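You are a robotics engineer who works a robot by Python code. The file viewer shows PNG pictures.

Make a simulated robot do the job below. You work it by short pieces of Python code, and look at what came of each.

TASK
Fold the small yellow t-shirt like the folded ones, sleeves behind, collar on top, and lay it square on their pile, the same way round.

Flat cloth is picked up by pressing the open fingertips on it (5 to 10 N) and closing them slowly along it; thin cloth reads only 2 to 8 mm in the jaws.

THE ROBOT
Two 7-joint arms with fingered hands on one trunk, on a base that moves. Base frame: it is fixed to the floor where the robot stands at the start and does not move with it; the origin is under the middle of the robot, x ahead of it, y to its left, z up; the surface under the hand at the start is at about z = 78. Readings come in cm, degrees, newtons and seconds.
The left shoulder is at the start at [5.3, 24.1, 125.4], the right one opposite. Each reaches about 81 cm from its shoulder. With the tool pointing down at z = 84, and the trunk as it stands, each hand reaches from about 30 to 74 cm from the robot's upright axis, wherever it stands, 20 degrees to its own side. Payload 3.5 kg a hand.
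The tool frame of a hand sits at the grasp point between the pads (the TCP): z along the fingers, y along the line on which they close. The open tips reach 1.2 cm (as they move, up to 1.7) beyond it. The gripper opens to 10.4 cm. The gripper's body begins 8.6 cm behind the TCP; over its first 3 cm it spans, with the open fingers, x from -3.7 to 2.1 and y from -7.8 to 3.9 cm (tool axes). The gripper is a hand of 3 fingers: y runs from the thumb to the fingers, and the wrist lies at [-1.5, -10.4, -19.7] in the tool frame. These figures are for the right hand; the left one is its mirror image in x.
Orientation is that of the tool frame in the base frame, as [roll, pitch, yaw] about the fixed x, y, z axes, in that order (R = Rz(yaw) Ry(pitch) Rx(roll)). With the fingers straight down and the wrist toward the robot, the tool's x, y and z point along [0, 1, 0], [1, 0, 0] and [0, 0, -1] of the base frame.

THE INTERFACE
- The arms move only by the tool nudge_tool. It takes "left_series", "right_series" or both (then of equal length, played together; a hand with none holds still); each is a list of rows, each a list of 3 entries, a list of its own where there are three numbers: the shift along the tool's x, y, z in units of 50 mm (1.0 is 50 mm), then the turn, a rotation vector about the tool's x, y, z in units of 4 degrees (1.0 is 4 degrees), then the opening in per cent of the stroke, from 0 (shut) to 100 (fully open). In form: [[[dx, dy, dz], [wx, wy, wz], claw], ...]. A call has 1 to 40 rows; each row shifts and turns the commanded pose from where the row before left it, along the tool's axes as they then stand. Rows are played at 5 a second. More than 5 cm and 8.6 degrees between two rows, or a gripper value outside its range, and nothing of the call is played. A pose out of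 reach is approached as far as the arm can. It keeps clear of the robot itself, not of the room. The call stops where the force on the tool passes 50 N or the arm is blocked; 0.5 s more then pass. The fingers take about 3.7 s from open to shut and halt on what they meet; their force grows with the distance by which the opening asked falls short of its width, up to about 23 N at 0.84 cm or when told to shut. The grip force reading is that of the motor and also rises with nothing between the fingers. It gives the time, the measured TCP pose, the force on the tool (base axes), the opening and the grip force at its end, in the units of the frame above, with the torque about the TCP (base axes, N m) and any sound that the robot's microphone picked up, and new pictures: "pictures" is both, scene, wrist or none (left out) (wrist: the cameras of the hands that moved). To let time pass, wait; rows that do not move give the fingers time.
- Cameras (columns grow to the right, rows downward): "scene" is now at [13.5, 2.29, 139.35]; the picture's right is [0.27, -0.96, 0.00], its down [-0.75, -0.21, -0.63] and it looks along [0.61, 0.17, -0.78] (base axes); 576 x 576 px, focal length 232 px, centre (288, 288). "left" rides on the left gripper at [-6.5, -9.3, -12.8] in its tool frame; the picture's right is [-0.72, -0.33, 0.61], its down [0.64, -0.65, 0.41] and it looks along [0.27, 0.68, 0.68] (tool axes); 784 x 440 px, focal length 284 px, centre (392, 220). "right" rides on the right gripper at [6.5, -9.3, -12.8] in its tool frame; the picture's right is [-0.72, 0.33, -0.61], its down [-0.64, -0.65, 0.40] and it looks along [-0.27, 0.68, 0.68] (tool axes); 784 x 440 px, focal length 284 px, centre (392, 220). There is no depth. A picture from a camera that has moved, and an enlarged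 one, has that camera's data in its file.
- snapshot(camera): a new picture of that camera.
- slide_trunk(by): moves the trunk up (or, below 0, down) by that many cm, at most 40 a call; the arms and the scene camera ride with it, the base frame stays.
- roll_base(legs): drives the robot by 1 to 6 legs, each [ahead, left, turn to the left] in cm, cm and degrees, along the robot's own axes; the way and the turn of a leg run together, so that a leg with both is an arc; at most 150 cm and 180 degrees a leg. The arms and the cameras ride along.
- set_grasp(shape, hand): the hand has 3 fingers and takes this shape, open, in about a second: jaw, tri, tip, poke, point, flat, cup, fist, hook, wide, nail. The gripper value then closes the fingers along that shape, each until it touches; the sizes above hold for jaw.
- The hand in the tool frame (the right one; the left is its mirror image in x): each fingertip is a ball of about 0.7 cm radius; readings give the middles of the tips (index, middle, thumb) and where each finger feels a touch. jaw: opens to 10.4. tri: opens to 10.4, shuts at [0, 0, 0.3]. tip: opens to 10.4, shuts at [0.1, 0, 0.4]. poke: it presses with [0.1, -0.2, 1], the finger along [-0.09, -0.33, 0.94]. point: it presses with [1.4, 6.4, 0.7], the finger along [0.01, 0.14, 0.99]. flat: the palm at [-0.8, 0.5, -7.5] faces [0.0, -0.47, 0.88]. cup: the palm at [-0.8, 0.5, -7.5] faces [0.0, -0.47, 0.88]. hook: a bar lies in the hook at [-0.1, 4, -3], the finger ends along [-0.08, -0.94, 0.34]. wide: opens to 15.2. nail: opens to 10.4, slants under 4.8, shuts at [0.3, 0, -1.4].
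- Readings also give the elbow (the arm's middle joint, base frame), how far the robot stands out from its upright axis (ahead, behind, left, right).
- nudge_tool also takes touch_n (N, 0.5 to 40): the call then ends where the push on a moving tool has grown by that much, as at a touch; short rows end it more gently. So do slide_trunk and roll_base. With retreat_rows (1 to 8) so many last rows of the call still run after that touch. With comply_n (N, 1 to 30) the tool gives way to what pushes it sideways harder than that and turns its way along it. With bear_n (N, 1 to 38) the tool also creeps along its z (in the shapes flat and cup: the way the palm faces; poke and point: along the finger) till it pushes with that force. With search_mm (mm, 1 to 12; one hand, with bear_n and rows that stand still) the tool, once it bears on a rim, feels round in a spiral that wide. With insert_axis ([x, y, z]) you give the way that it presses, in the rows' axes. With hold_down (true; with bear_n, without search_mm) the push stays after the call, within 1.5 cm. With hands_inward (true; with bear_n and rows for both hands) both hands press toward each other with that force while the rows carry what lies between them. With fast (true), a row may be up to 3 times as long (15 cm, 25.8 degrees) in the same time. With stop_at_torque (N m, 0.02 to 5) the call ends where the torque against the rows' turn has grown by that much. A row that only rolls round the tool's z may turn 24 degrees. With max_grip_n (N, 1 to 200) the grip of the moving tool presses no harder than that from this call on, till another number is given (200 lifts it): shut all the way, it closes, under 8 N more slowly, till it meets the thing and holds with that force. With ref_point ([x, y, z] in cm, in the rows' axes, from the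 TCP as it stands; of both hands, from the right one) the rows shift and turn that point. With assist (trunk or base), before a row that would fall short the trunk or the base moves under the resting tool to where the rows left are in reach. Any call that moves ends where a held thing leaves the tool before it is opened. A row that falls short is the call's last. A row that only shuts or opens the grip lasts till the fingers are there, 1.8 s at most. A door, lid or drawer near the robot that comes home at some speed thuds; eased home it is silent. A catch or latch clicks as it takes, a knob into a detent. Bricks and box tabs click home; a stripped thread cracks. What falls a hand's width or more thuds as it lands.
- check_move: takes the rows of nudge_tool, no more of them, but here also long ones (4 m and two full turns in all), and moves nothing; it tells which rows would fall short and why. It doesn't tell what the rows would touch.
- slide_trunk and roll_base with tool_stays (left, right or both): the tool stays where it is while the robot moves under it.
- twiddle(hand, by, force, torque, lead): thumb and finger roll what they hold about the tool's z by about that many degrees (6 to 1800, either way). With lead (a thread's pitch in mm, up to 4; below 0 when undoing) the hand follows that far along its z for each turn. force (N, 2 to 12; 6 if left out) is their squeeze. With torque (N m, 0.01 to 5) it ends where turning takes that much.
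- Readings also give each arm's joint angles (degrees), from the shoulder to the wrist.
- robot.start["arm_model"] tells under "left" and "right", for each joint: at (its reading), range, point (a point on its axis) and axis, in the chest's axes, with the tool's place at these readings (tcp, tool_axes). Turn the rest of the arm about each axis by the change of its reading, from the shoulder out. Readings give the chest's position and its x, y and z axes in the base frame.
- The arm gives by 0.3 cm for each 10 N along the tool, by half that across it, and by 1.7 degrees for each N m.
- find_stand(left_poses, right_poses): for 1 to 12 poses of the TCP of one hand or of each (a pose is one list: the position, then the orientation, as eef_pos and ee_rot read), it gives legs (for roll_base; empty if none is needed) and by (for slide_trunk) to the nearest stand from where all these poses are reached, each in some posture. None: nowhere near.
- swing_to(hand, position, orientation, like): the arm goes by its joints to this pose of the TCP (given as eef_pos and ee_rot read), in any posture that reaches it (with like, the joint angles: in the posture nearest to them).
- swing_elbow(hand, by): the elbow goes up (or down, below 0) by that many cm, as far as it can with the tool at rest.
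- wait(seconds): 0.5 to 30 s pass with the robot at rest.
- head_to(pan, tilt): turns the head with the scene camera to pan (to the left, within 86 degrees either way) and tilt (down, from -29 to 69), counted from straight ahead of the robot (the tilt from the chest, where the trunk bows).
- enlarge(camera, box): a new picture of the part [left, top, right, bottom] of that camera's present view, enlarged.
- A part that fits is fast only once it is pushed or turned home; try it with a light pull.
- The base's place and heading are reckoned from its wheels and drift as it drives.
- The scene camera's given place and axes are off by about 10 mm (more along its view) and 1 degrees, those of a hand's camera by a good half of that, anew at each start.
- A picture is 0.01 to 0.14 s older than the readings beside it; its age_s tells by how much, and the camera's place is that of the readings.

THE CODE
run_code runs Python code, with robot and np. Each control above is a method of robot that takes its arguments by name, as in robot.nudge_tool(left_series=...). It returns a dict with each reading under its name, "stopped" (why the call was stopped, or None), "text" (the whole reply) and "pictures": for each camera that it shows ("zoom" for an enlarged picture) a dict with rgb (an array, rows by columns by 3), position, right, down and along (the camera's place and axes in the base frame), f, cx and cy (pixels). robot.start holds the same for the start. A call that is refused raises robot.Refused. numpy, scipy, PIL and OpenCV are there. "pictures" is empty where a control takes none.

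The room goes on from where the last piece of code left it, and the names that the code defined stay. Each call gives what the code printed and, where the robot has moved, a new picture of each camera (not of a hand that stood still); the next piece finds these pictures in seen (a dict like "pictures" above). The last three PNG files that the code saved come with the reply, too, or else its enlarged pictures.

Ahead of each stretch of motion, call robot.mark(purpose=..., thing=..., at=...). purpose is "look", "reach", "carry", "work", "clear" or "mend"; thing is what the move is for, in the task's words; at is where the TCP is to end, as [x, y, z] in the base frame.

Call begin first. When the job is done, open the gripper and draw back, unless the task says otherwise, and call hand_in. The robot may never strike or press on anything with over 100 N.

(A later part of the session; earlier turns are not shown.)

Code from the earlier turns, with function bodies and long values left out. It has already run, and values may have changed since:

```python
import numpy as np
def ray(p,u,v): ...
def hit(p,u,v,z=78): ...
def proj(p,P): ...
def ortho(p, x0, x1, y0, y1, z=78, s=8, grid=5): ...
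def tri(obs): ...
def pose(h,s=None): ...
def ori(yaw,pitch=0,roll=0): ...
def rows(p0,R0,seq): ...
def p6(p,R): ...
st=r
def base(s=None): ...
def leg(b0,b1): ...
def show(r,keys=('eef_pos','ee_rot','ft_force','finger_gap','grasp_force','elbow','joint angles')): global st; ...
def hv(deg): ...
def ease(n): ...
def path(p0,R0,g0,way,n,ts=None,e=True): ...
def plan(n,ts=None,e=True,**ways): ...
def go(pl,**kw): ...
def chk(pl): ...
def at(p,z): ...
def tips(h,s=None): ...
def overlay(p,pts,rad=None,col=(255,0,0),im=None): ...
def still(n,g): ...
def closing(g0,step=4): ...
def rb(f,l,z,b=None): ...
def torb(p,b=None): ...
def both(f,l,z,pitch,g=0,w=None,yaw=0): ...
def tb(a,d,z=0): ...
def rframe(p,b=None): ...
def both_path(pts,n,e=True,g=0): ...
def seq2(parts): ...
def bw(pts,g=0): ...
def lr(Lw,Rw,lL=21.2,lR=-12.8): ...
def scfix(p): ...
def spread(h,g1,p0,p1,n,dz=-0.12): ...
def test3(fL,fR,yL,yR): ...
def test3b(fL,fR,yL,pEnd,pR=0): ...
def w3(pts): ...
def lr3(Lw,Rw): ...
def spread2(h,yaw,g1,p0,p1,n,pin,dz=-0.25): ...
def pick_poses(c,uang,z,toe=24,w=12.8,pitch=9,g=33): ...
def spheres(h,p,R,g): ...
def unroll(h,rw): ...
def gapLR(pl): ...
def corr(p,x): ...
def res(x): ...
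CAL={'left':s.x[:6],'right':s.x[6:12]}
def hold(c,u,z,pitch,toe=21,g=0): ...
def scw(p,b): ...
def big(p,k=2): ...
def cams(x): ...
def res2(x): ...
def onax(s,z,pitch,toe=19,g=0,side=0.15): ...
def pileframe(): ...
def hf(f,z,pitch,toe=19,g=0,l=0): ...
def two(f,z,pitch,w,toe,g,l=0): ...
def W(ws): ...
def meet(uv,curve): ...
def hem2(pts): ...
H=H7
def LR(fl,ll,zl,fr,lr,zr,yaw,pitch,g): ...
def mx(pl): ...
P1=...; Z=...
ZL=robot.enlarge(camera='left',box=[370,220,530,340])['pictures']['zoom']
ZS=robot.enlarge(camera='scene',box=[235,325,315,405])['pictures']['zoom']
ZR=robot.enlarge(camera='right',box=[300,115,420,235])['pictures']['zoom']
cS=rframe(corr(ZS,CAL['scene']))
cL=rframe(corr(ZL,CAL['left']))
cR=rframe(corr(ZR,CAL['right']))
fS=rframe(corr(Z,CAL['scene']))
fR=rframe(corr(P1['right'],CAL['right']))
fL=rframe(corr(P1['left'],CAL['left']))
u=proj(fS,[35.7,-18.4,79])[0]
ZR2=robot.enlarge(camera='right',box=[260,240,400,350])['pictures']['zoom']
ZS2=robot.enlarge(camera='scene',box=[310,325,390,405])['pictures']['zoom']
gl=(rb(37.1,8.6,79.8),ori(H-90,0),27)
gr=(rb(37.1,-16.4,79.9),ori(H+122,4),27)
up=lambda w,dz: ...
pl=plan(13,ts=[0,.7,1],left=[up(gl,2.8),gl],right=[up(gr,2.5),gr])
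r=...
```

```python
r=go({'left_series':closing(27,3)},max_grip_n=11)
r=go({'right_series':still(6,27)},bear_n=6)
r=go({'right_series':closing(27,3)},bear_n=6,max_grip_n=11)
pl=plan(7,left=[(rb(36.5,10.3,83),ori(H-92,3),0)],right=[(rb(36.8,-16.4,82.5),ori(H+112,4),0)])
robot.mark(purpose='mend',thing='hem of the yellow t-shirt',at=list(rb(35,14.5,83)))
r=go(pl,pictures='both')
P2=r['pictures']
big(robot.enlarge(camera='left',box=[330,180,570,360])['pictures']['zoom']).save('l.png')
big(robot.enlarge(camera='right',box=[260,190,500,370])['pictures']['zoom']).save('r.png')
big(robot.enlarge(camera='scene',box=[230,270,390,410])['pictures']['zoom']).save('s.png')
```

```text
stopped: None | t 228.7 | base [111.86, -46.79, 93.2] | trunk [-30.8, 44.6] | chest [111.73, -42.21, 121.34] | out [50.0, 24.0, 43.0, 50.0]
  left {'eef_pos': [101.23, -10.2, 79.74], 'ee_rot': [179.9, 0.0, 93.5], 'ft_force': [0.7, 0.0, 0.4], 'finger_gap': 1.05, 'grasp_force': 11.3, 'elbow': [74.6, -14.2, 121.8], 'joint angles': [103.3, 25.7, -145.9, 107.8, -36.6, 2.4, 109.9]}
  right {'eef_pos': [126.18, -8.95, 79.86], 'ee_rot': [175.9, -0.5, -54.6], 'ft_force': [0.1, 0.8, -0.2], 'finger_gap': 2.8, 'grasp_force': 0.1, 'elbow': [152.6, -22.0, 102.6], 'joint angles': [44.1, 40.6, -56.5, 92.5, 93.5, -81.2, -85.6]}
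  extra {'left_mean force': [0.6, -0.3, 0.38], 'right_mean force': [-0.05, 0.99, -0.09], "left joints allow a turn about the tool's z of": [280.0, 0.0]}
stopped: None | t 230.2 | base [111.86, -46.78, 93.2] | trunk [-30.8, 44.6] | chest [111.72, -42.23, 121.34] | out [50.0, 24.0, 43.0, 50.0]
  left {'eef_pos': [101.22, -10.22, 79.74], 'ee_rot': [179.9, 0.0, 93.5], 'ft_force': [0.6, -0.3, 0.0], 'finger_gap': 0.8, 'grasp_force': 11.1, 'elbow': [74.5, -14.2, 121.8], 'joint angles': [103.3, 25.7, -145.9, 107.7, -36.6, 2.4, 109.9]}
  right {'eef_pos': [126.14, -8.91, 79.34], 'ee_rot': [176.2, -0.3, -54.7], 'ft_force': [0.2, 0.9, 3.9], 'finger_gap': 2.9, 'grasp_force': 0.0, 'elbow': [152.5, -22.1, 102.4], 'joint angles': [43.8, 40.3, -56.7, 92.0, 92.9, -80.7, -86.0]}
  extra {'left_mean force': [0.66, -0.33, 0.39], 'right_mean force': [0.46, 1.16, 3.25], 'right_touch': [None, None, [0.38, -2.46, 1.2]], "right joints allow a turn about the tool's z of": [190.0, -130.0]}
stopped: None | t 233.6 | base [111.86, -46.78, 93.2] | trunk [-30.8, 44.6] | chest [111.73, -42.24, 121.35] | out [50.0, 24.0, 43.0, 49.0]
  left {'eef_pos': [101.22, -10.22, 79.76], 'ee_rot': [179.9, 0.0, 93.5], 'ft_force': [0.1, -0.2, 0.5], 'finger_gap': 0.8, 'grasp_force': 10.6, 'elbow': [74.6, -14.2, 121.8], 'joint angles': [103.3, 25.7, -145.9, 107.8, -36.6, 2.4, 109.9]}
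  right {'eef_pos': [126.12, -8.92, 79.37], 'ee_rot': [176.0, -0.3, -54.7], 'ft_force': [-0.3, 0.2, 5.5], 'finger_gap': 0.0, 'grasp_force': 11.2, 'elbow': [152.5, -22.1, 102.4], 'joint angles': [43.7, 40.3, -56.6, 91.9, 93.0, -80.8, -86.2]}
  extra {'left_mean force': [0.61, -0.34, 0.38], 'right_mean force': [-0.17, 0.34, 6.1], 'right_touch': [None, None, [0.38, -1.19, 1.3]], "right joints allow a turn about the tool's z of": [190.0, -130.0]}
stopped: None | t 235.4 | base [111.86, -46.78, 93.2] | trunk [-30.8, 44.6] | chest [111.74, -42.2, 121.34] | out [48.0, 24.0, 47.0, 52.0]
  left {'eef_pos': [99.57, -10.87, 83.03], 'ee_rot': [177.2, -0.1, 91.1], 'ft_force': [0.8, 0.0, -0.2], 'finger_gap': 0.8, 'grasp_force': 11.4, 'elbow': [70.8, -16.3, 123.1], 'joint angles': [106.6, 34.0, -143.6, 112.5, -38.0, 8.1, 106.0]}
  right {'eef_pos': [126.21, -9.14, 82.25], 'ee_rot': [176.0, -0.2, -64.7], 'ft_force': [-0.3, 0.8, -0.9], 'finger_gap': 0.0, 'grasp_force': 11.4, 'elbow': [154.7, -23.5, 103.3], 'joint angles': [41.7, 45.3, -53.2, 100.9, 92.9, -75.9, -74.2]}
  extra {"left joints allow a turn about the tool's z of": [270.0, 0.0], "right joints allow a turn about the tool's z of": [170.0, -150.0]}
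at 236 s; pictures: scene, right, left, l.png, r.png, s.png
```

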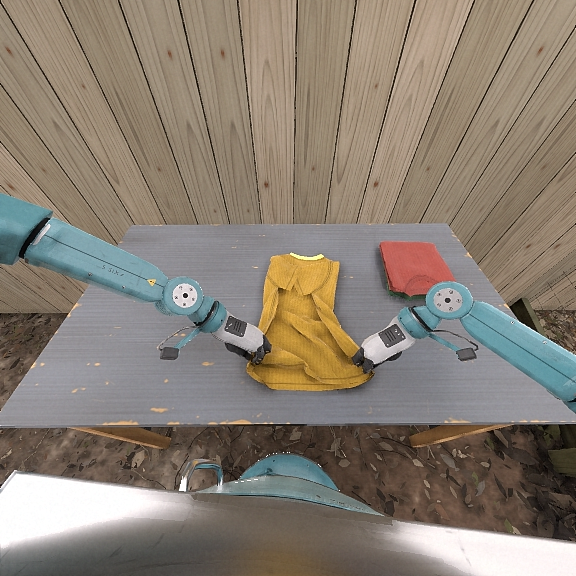

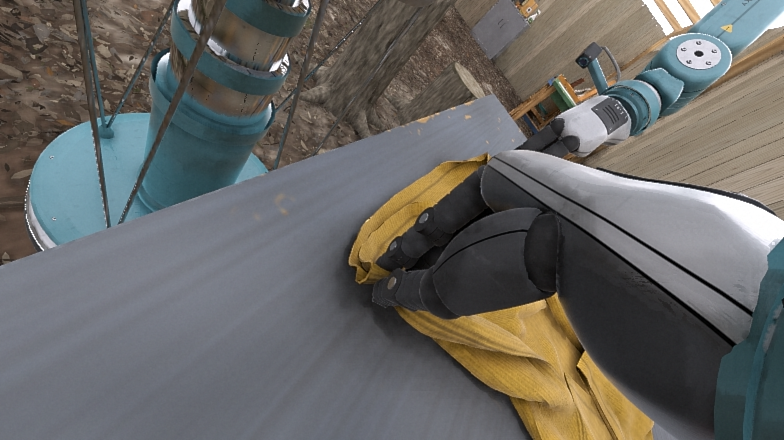

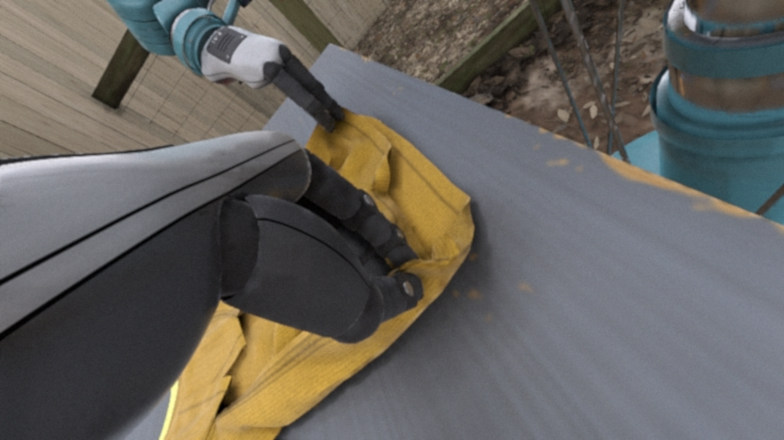

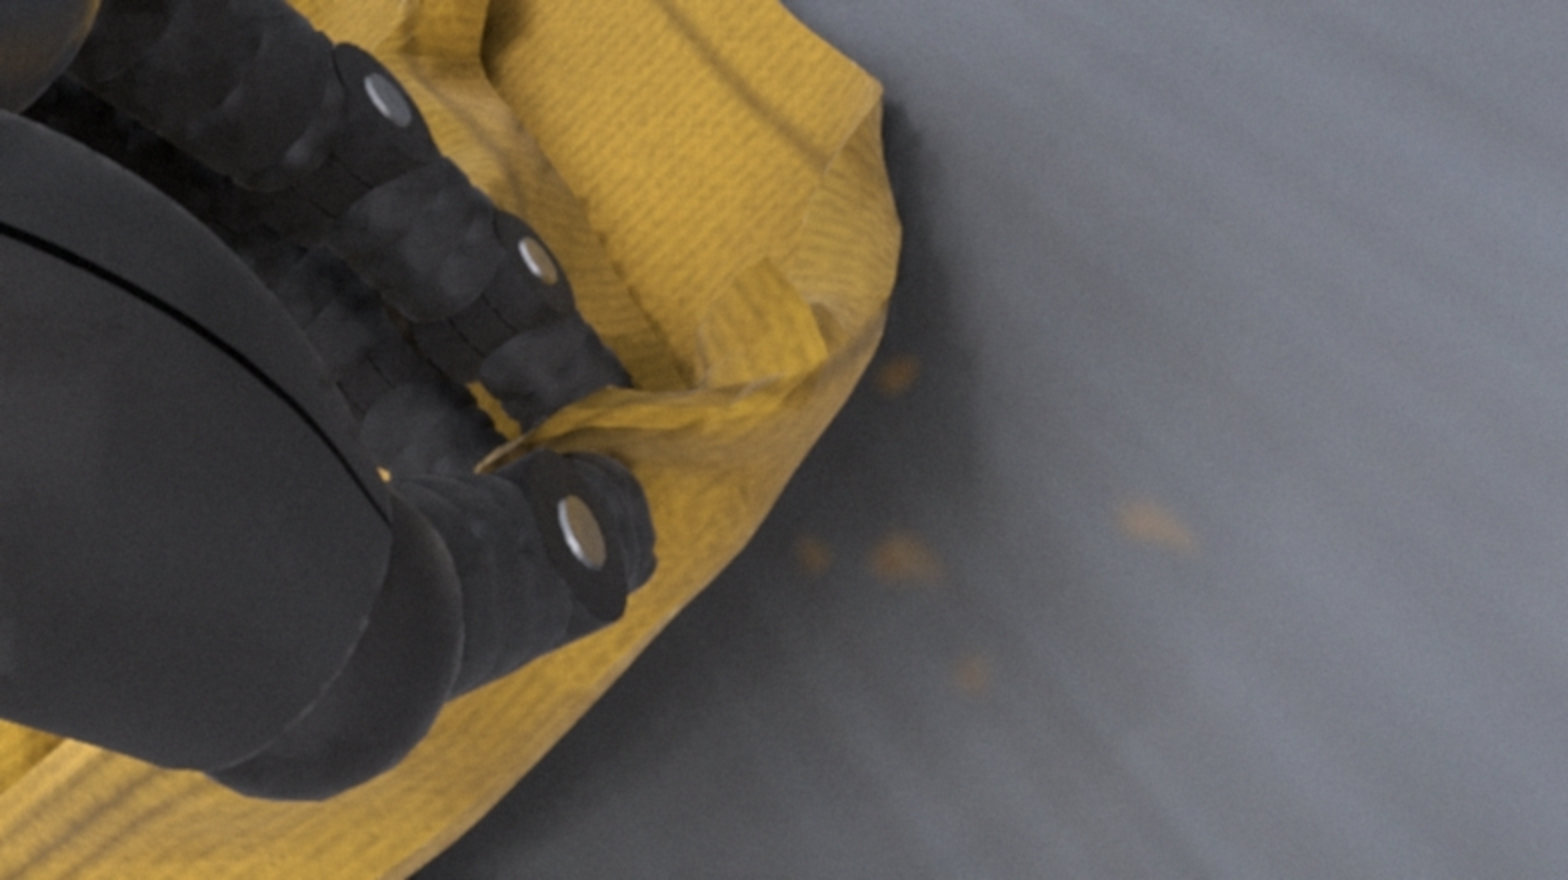

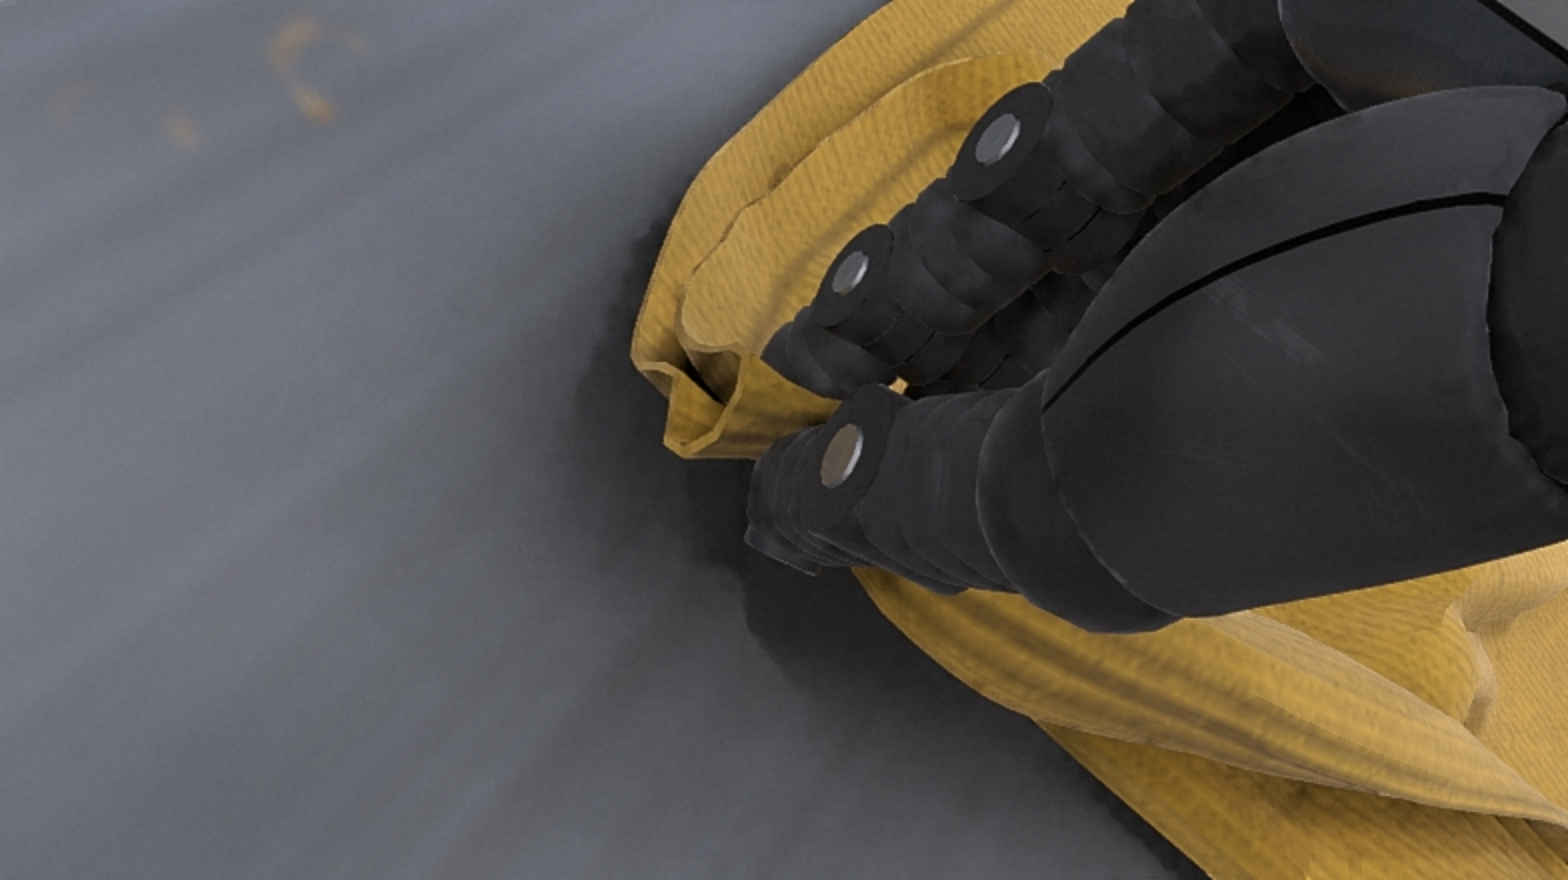

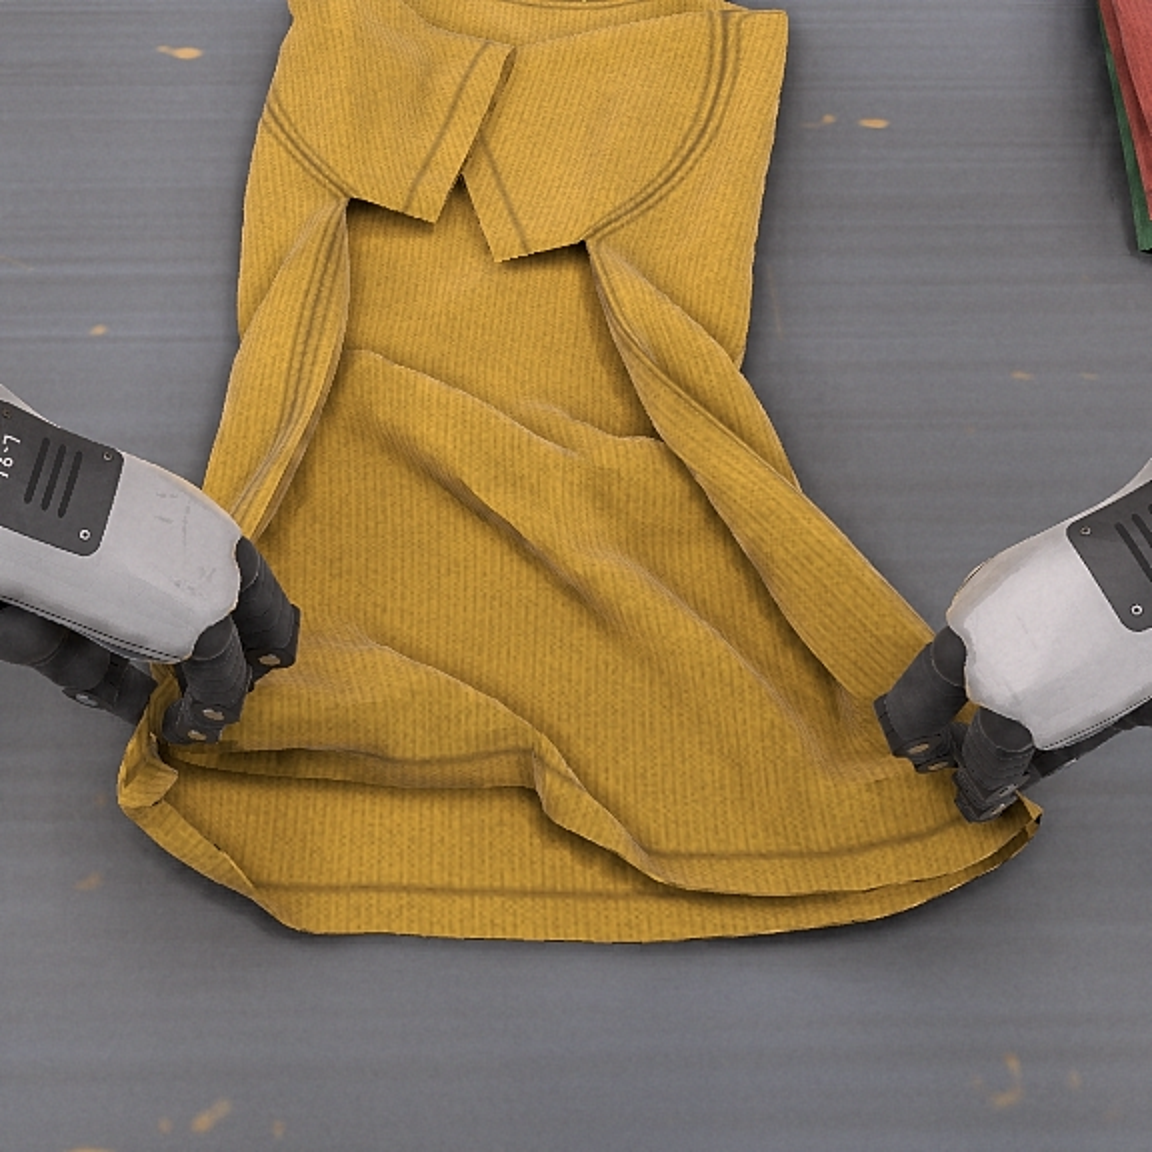

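```python
pl=plan(9,left=[(rb(34.6,14.2,82.6),ori(H-98,4),0)],right=[(rb(35.8,-16.5,82.6),ori(H+104,4),0)])
print(robot.check_move(**pl)['text'])
r=go(pl,pictures='both')
P2=r['pictures']
big(robot.enlarge(camera='left',box=[330,180,570,360])['pictures']['zoom']).save('l.png')
big(robot.enlarge(camera='right',box=[260,190,500,370])['pictures']['zoom']).save('r.png')
Z=robot.enlarge(camera='scene',box=[225,240,395,410])['pictures']['zoom']
ortho(rframe(corr(Z,CAL['scene'])),25,85,-24,22,z=79,s=16).save('o.png')
```

```text
every row is in reach
left fingertips at the last pose, as now bent (base frame): [[96.5, -13.7, 82.3], [96.8, -12.0, 82.5], [95.2, -13.1, 82.4]]
right fingertips at the last pose, as now bent (base frame): [[126.0, -11.0, 82.1], [125.6, -9.2, 82.2], [127.1, -9.9, 82.1]]
stopped: None | t 237.9 | base [111.86, -46.79, 93.2] | trunk [-30.8, 44.6] | chest [111.73, -42.22, 121.4] | out [45.0, 24.0, 52.0, 53.0]
  left {'eef_pos': [95.75, -13.05, 82.56], 'ee_rot': [175.7, 0.0, 85.2], 'ft_force': [0.6, 0.1, -0.4], 'finger_gap': 0.8, 'grasp_force': 10.7, 'elbow': [66.3, -20.0, 120.9], 'joint angles': [101.8, 45.5, -138.8, 113.0, -45.4, 18.3, 99.8]}
  right {'eef_pos': [126.28, -10.16, 82.58], 'ee_rot': [176.2, 0.1, -72.7], 'ft_force': [-0.4, 0.9, -0.2], 'finger_gap': 0.0, 'grasp_force': 11.0, 'elbow': [156.4, -25.4, 103.7], 'joint angles': [37.7, 49.3, -51.6, 107.4, 90.2, -69.4, -65.9]}
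  extra {"left joints allow a turn about the tool's z of": [250.0, -10.0], "right joints allow a turn about the tool's z of": [160.0, -180.0]}
at 238 s; pictures: scene, right, left, l.png, r.png, o.png
```

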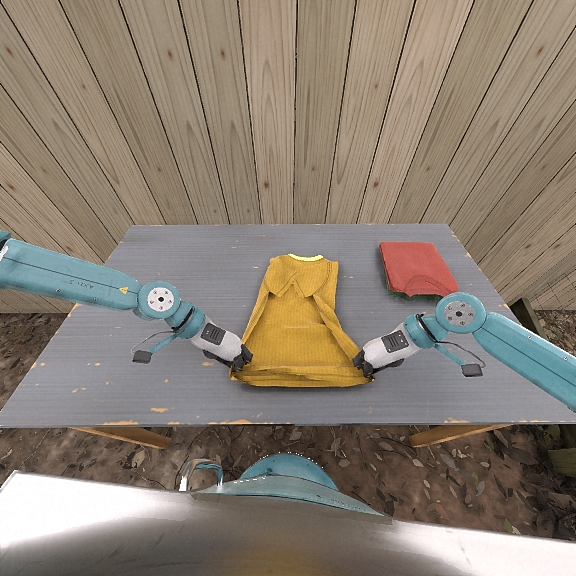

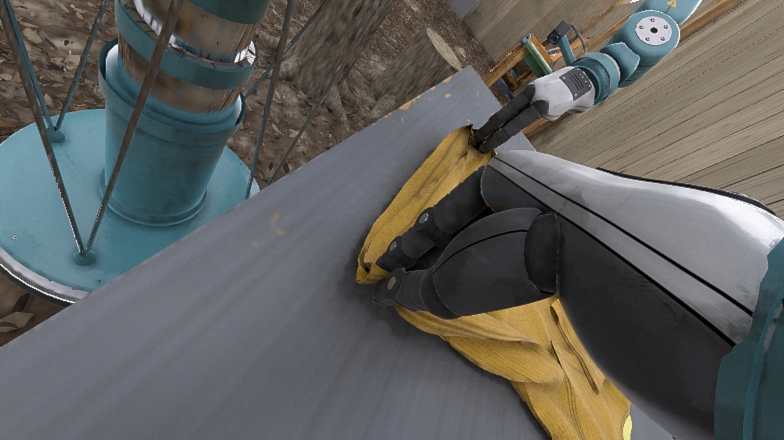

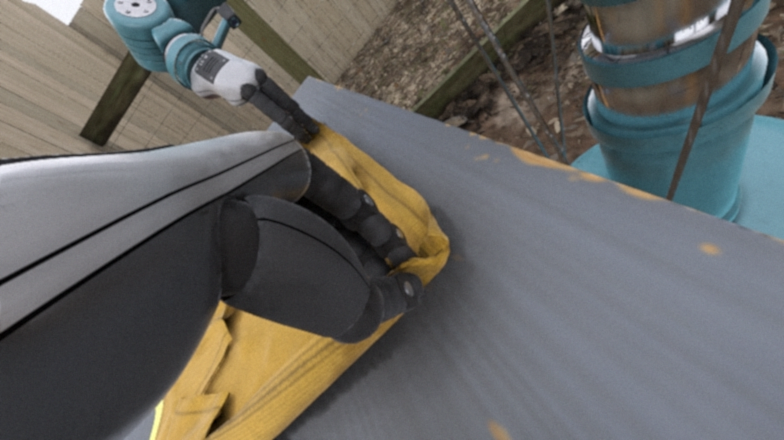

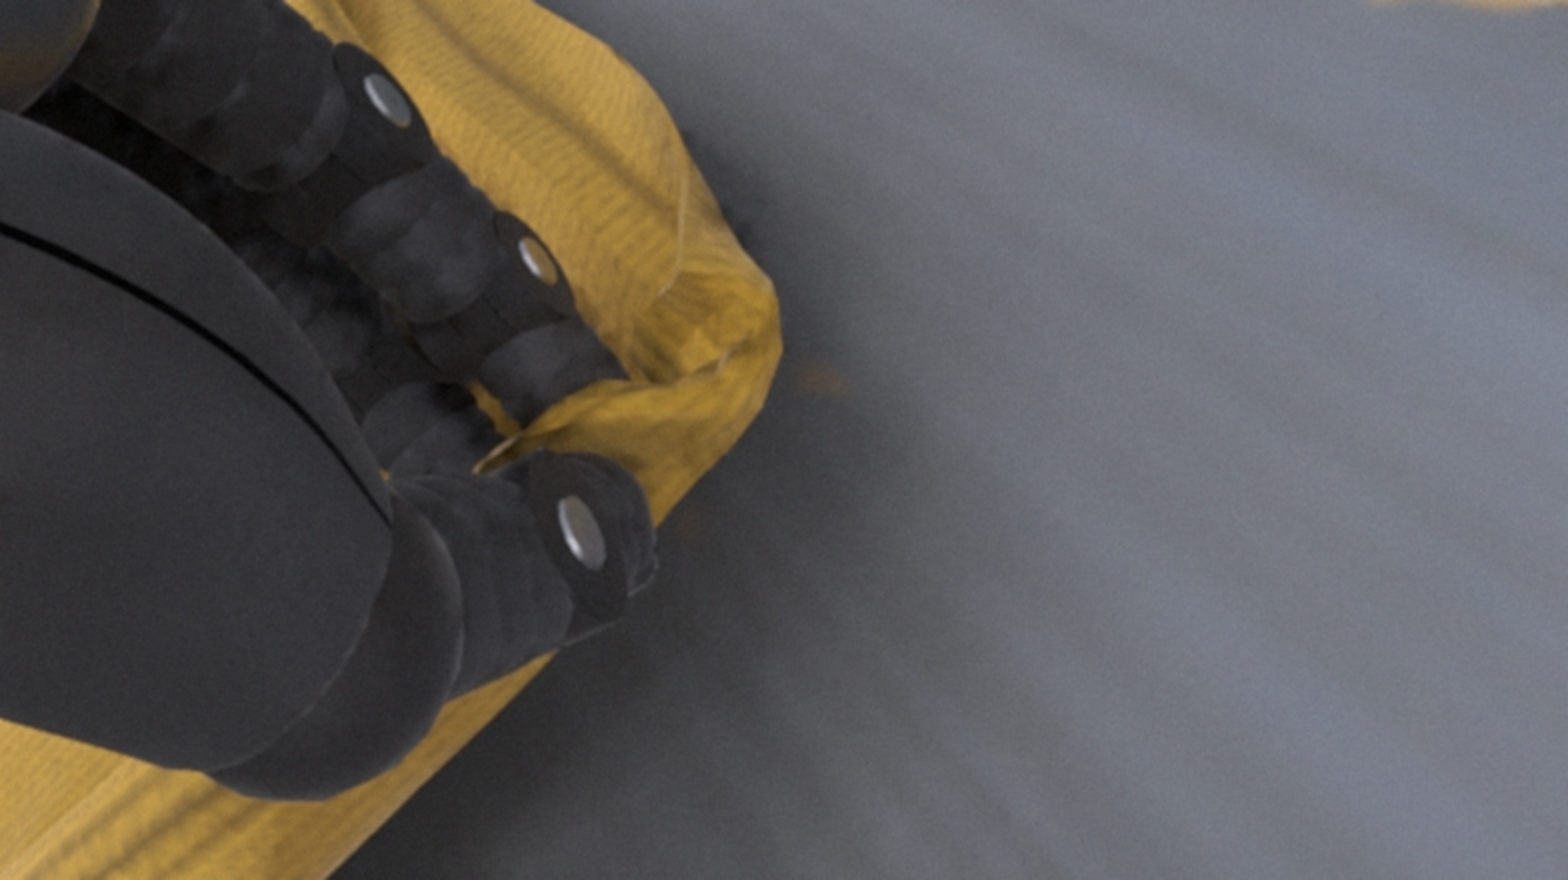

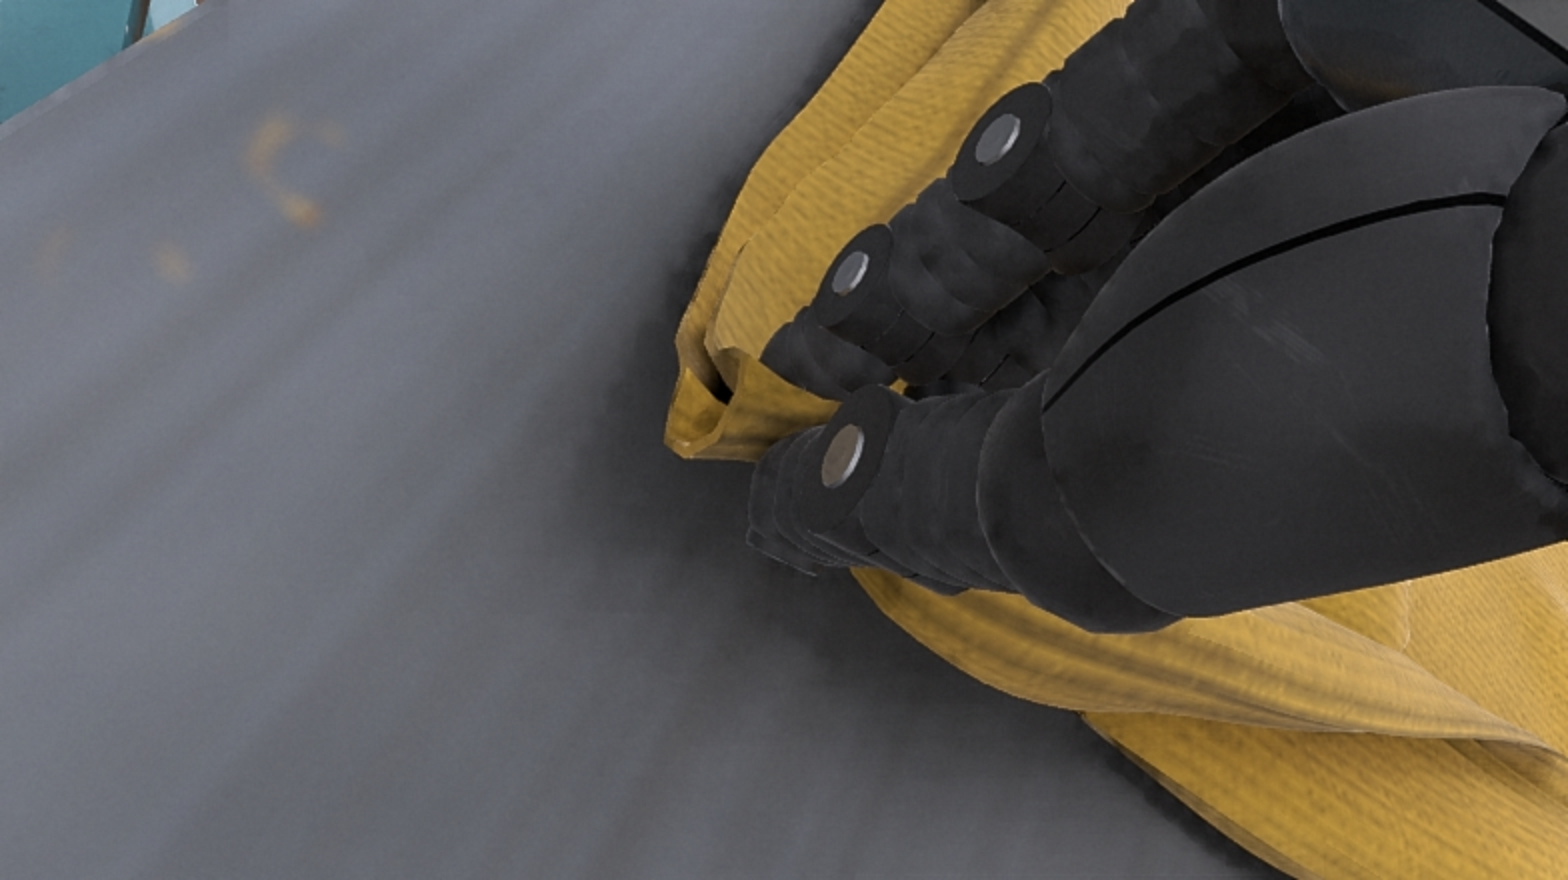

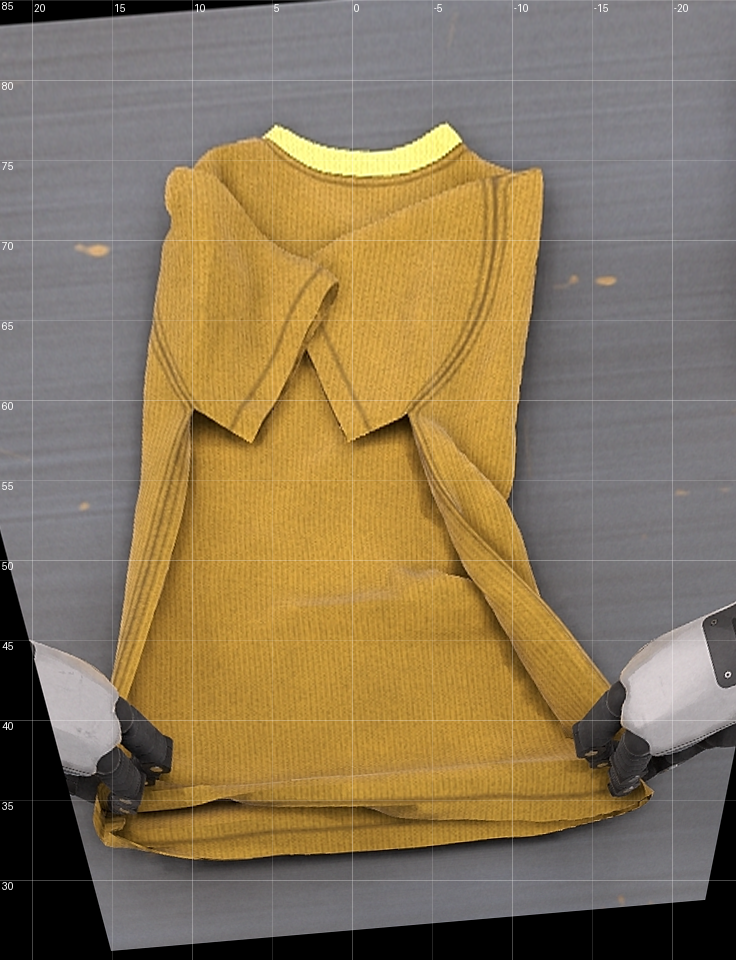

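```python
L0=(rb(34.4,14.6,80.2),ori(H-98,4),0)
wr=[(rb(34.9,-14.6,84.4),ori(H+100,2),0),(rb(34,-10.3,85.4),ori(H+95,-2),0),(rb(33.4,-6,83.8),ori(H+91,-6),0),(rb(33.2,-3.6,80.5),ori(H+90,-8),0)]
pl=plan(16,ts=[0,.2,.45,.72,1],left=[(rb(34.5,14.4,81.5),L0[1],0),L0,L0,L0],right=wr)
r=robot.check_move(**pl); print(r['text'],mx(pl),gapLR(pl).min())
if 'short' not in r['text']:
    robot.mark(purpose='work',thing='right side of the yellow t-shirt',at=list(wr[-1][0]))
    r=go(pl,pictures='both')
    P2=r['pictures']
    big(P2['left']).save('l.png')
    big(P2['right']).save('r.png')
    Z=robot.enlarge(camera='scene',box=[225,240,395,410])['pictures']['zoom']
    ortho(rframe(corr(Z,CAL['scene'])),25,85,-24,22,z=79,s=16).save('o.png')
```

```text
every row is in reach
left fingertips at the last pose, as now bent (base frame): [[96.1, -13.9, 80.0], [96.3, -12.2, 80.1], [94.8, -13.3, 80.1]]
right fingertips at the last pose, as now bent (base frame): [[113.2, -14.1, 80.0], [113.3, -12.3, 80.1], [114.5, -13.3, 80.3]] {'left_series': (np.float64(0.5), np.float64(0.1), 16), 'right_series': (np.float64(1.6), np.float64(2.1), 16)} 8.9
stopped: None | t 241.8 | base [111.86, -46.79, 93.2] | trunk [-30.8, 44.6] | chest [111.74, -42.24, 121.44] | out [42.0, 24.0, 53.0, 43.0]
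  left {'eef_pos': [95.3, -13.2, 80.29], 'ee_rot': [176.2, 0.0, 85.2], 'ft_force': [0.5, -0.3, 0.2], 'finger_gap': 0.8, 'grasp_force': 11.1, 'elbow': [65.5, -21.1, 117.8], 'joint angles': [92.9, 48.1, -131.1, 110.0, -56.8, 21.6, 106.2]}
  right {'eef_pos': [113.64, -13.41, 80.53], 'ee_rot': [-172.2, 0.1, -87.0], 'ft_force': [0.8, 0.0, -0.1], 'finger_gap': 0.0, 'grasp_force': 11.5, 'elbow': [147.0, -22.1, 98.7], 'joint angles': [40.3, 28.7, -64.6, 113.2, 53.4, -72.7, -22.0]}
  extra {"left joints allow a turn about the tool's z of": [250.0, -10.0], "right joints allow a turn about the tool's z of": [120.0, -180.0]}
at 244 s; pictures: scene, right, left, l.png, r.png, o.png
```

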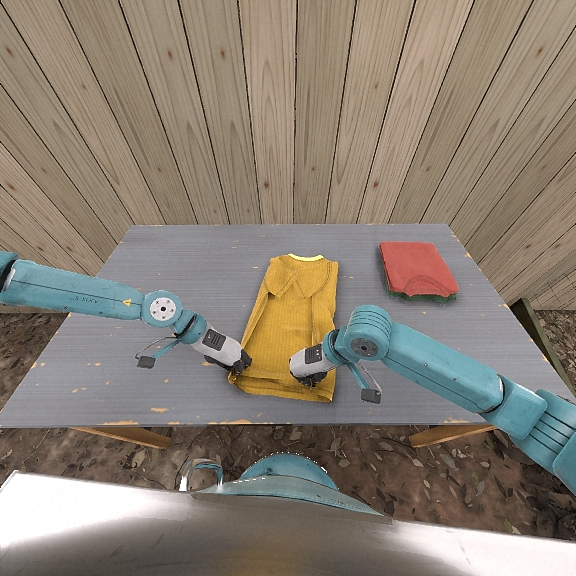

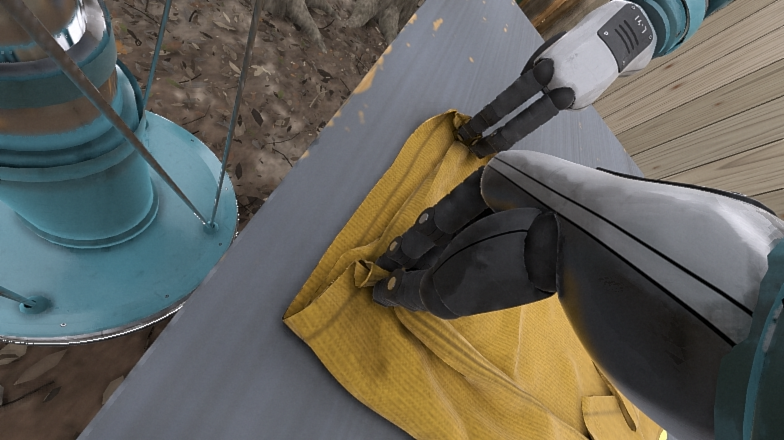

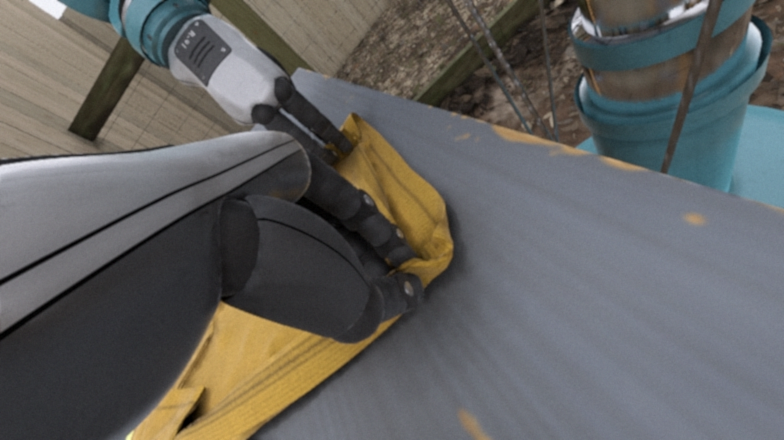

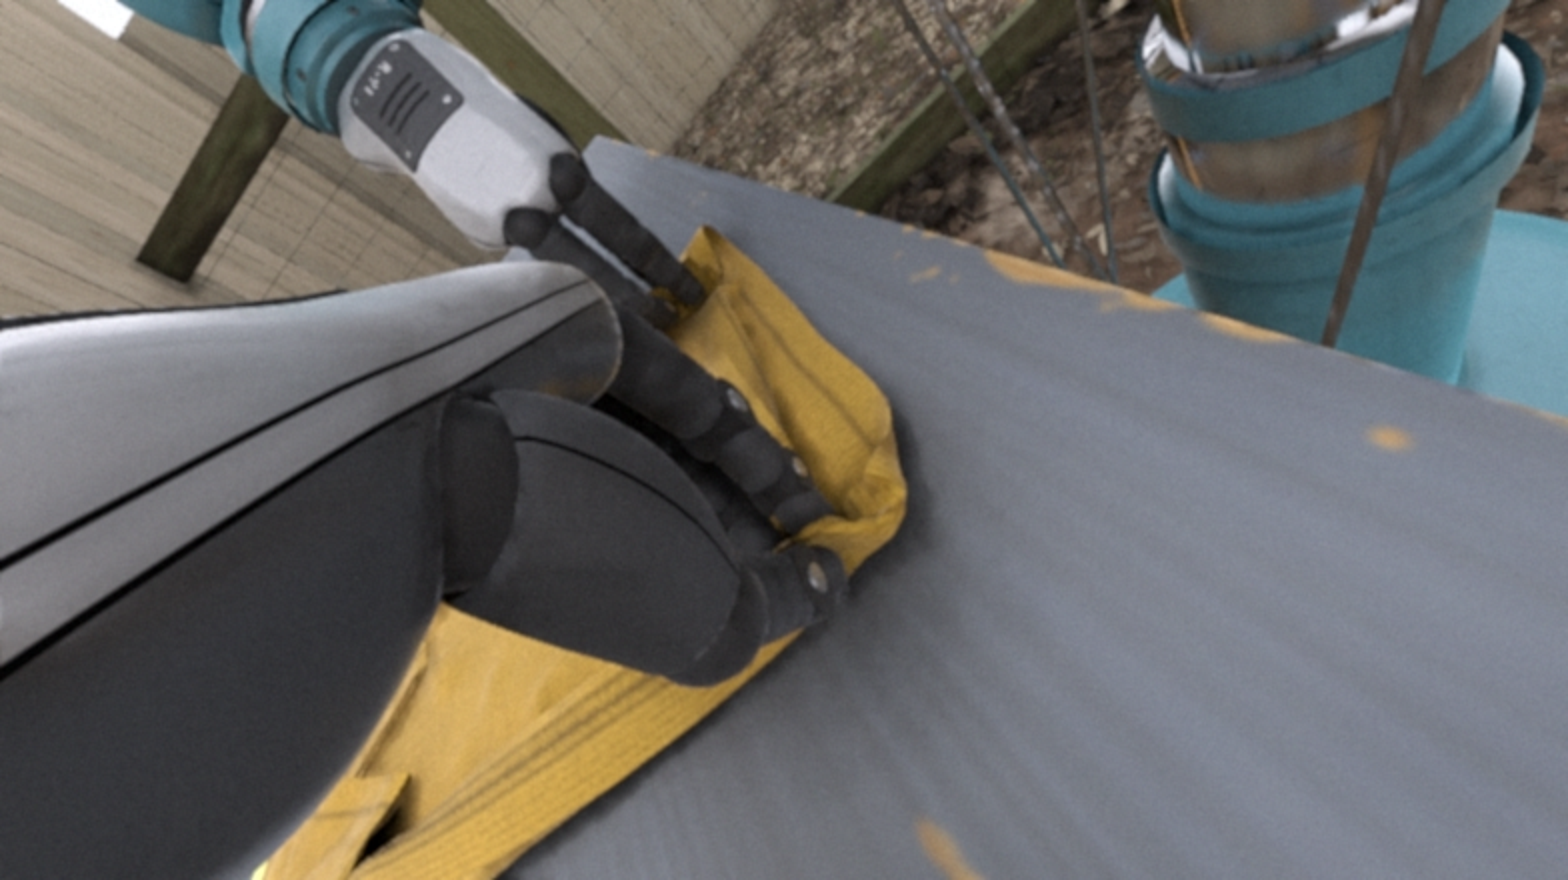

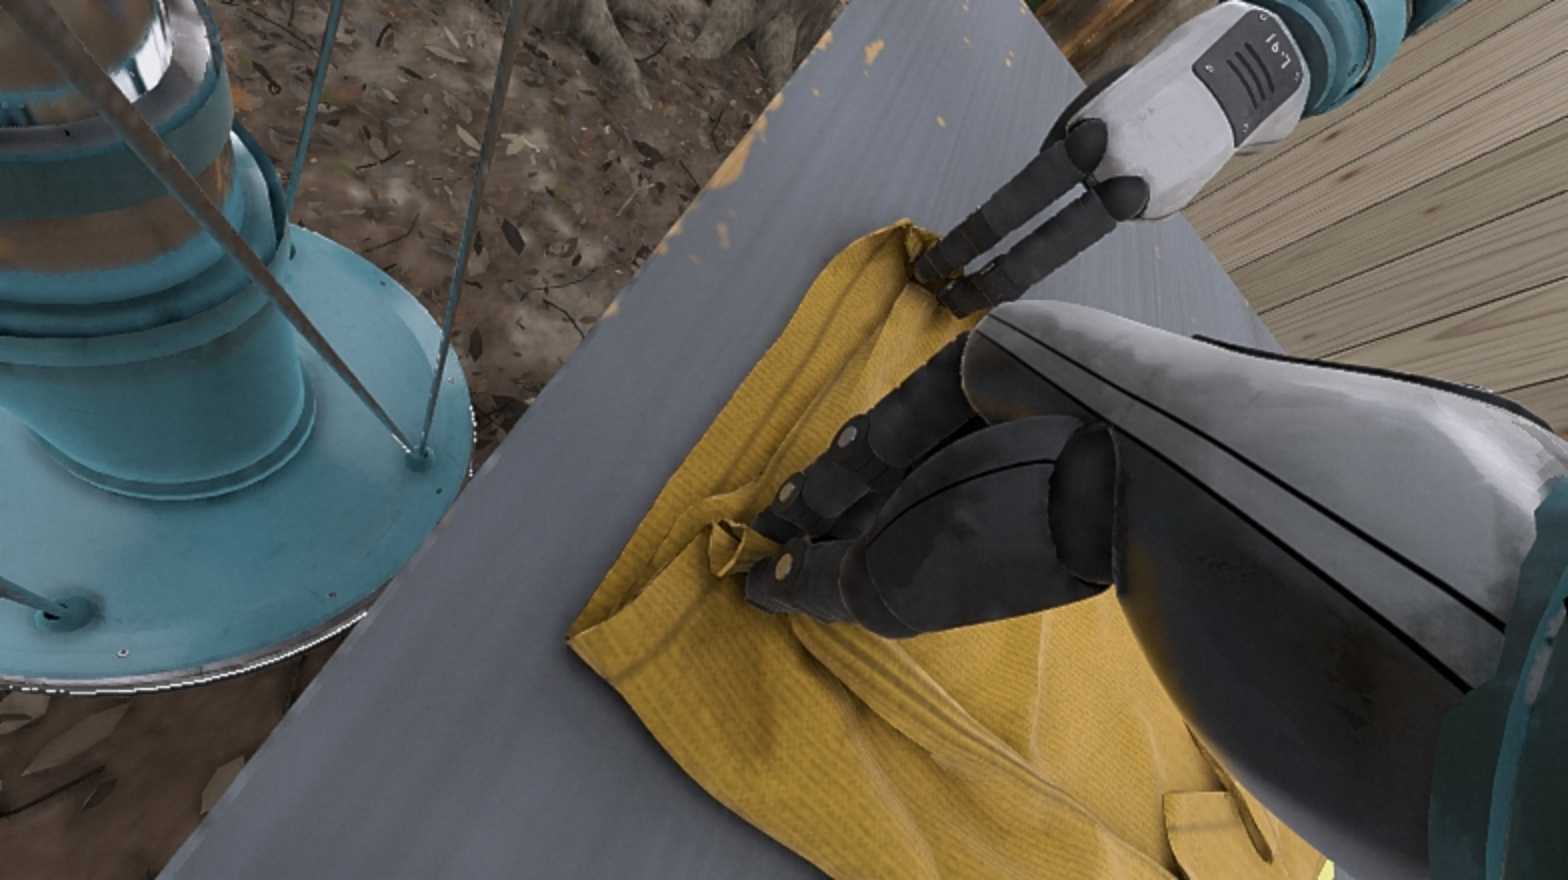

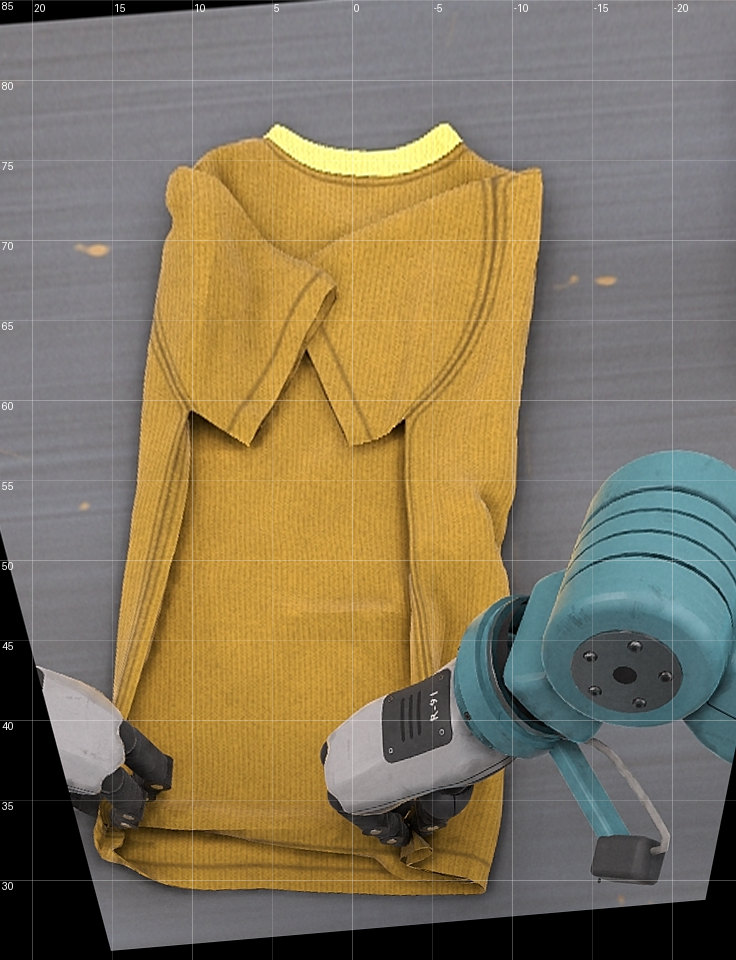

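```python
def P6(w): return [list(map(float,w[0])),list(map(float,w[1].as_euler('xyz',degrees=True)))]
def P6f(w): return list(map(float,w[0]))+list(map(float,w[1].as_euler('xyz',degrees=True)))
lp=[(rb(34.4,14.6,80.2),ori(H-98,4),0),(rb(33,9,85.4),ori(H-93,-2),0),(rb(32,2.6,80.5),ori(H-90,-8),0),(rb(32,1,86),ori(H-90,0),0)]
for yaw,pit,rl in((60,10,0),(55,10,-12),(45,15,-10)):
    rp=[(rb(65,3,80),ori(H+yaw,pit,rl),0),(rb(65,0,86),ori(H+yaw,pit,rl),0),(rb(64,-7,81),ori(H+yaw,pit,rl),0)]
    try: r=robot.find_stand(left_poses=[P6f(w) for w in lp],right_poses=[P6f(w) for w in rp])
    except robot.Refused as e:
        r=robot.find_stand(left_poses=[P6(w) for w in lp],right_poses=[P6(w) for w in rp])
    print(yaw,pit,rl,r['text'])
print(ori(H+55,10,-12).apply([0,0,1])@hv(H), st['chest axes'])
```

```text
60 10 0 legs: [[0.0, 0.0, 15.0]]
by: -20.0
55 10 -12 legs: [[7.5, 0.0, 0.0], [0.0, 0.0, 15.0]]
by: 0.0
45 15 -10 legs: [[7.5, 0.0, 0.0], [0.0, 0.0, 15.0]]
by: 0.0
0.2673243783596963 [[-0.0518, 0.9913, -0.1206], [-0.9986, -0.0522, 0.0001], [-0.0062, 0.1205, 0.9927]]
at 245 s; pictures: scene
```

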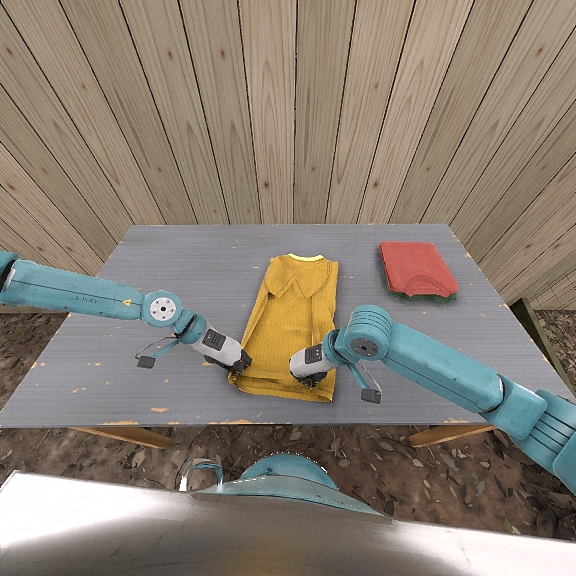

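```python
for k,v in list(globals().items()):
    if isinstance(v,dict) and 'chest position' in v:
        b=v['robot x, y, heading']; print(k,v['trunk travel left (down, up)'],torb(v['chest position'],np.array(b)),np.degrees(np.arcsin(-v['chest axes'][0][2])))
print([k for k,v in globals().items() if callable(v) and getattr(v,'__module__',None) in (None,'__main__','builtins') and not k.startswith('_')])
for yaw,pit,rl in((60,10,0),(30,10,0),(0,10,0),(-10,10,0),(-10,20,0)):
    rp=[(rb(66,3,80),ori(H+yaw,pit,rl),0),(rb(66,0,85),ori(H+yaw,pit,rl),0),(rb(65,-7,81),ori(H+yaw,pit,rl),0)]
    r=robot.find_stand(right_poses=[P6f(w) for w in rp]); r2=robot.find_stand(left_poses=[P6f(w) for w in lp],right_poses=[P6f(w) for w in rp])
    print(yaw,pit,rl,r['text'].replace('\n',' '),'|',r2['text'].replace('\n',' '))
```

```text
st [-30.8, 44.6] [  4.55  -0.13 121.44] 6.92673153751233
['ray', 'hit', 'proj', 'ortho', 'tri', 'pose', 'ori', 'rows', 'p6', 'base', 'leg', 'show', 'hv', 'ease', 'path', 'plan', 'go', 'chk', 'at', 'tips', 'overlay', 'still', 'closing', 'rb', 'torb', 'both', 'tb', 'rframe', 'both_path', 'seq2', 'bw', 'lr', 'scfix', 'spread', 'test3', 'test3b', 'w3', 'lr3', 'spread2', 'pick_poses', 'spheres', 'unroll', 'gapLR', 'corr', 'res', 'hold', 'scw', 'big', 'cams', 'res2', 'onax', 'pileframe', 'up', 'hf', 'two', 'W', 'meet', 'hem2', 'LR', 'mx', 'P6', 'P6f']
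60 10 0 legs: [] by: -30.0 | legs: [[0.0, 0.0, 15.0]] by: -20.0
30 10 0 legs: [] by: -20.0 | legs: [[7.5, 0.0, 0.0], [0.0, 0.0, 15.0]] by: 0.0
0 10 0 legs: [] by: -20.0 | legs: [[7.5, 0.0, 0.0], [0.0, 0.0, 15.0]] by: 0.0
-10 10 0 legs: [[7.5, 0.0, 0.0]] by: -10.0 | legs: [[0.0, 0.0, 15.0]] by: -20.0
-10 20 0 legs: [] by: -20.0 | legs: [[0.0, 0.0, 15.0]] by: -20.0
at 245 s; pictures: scene
```

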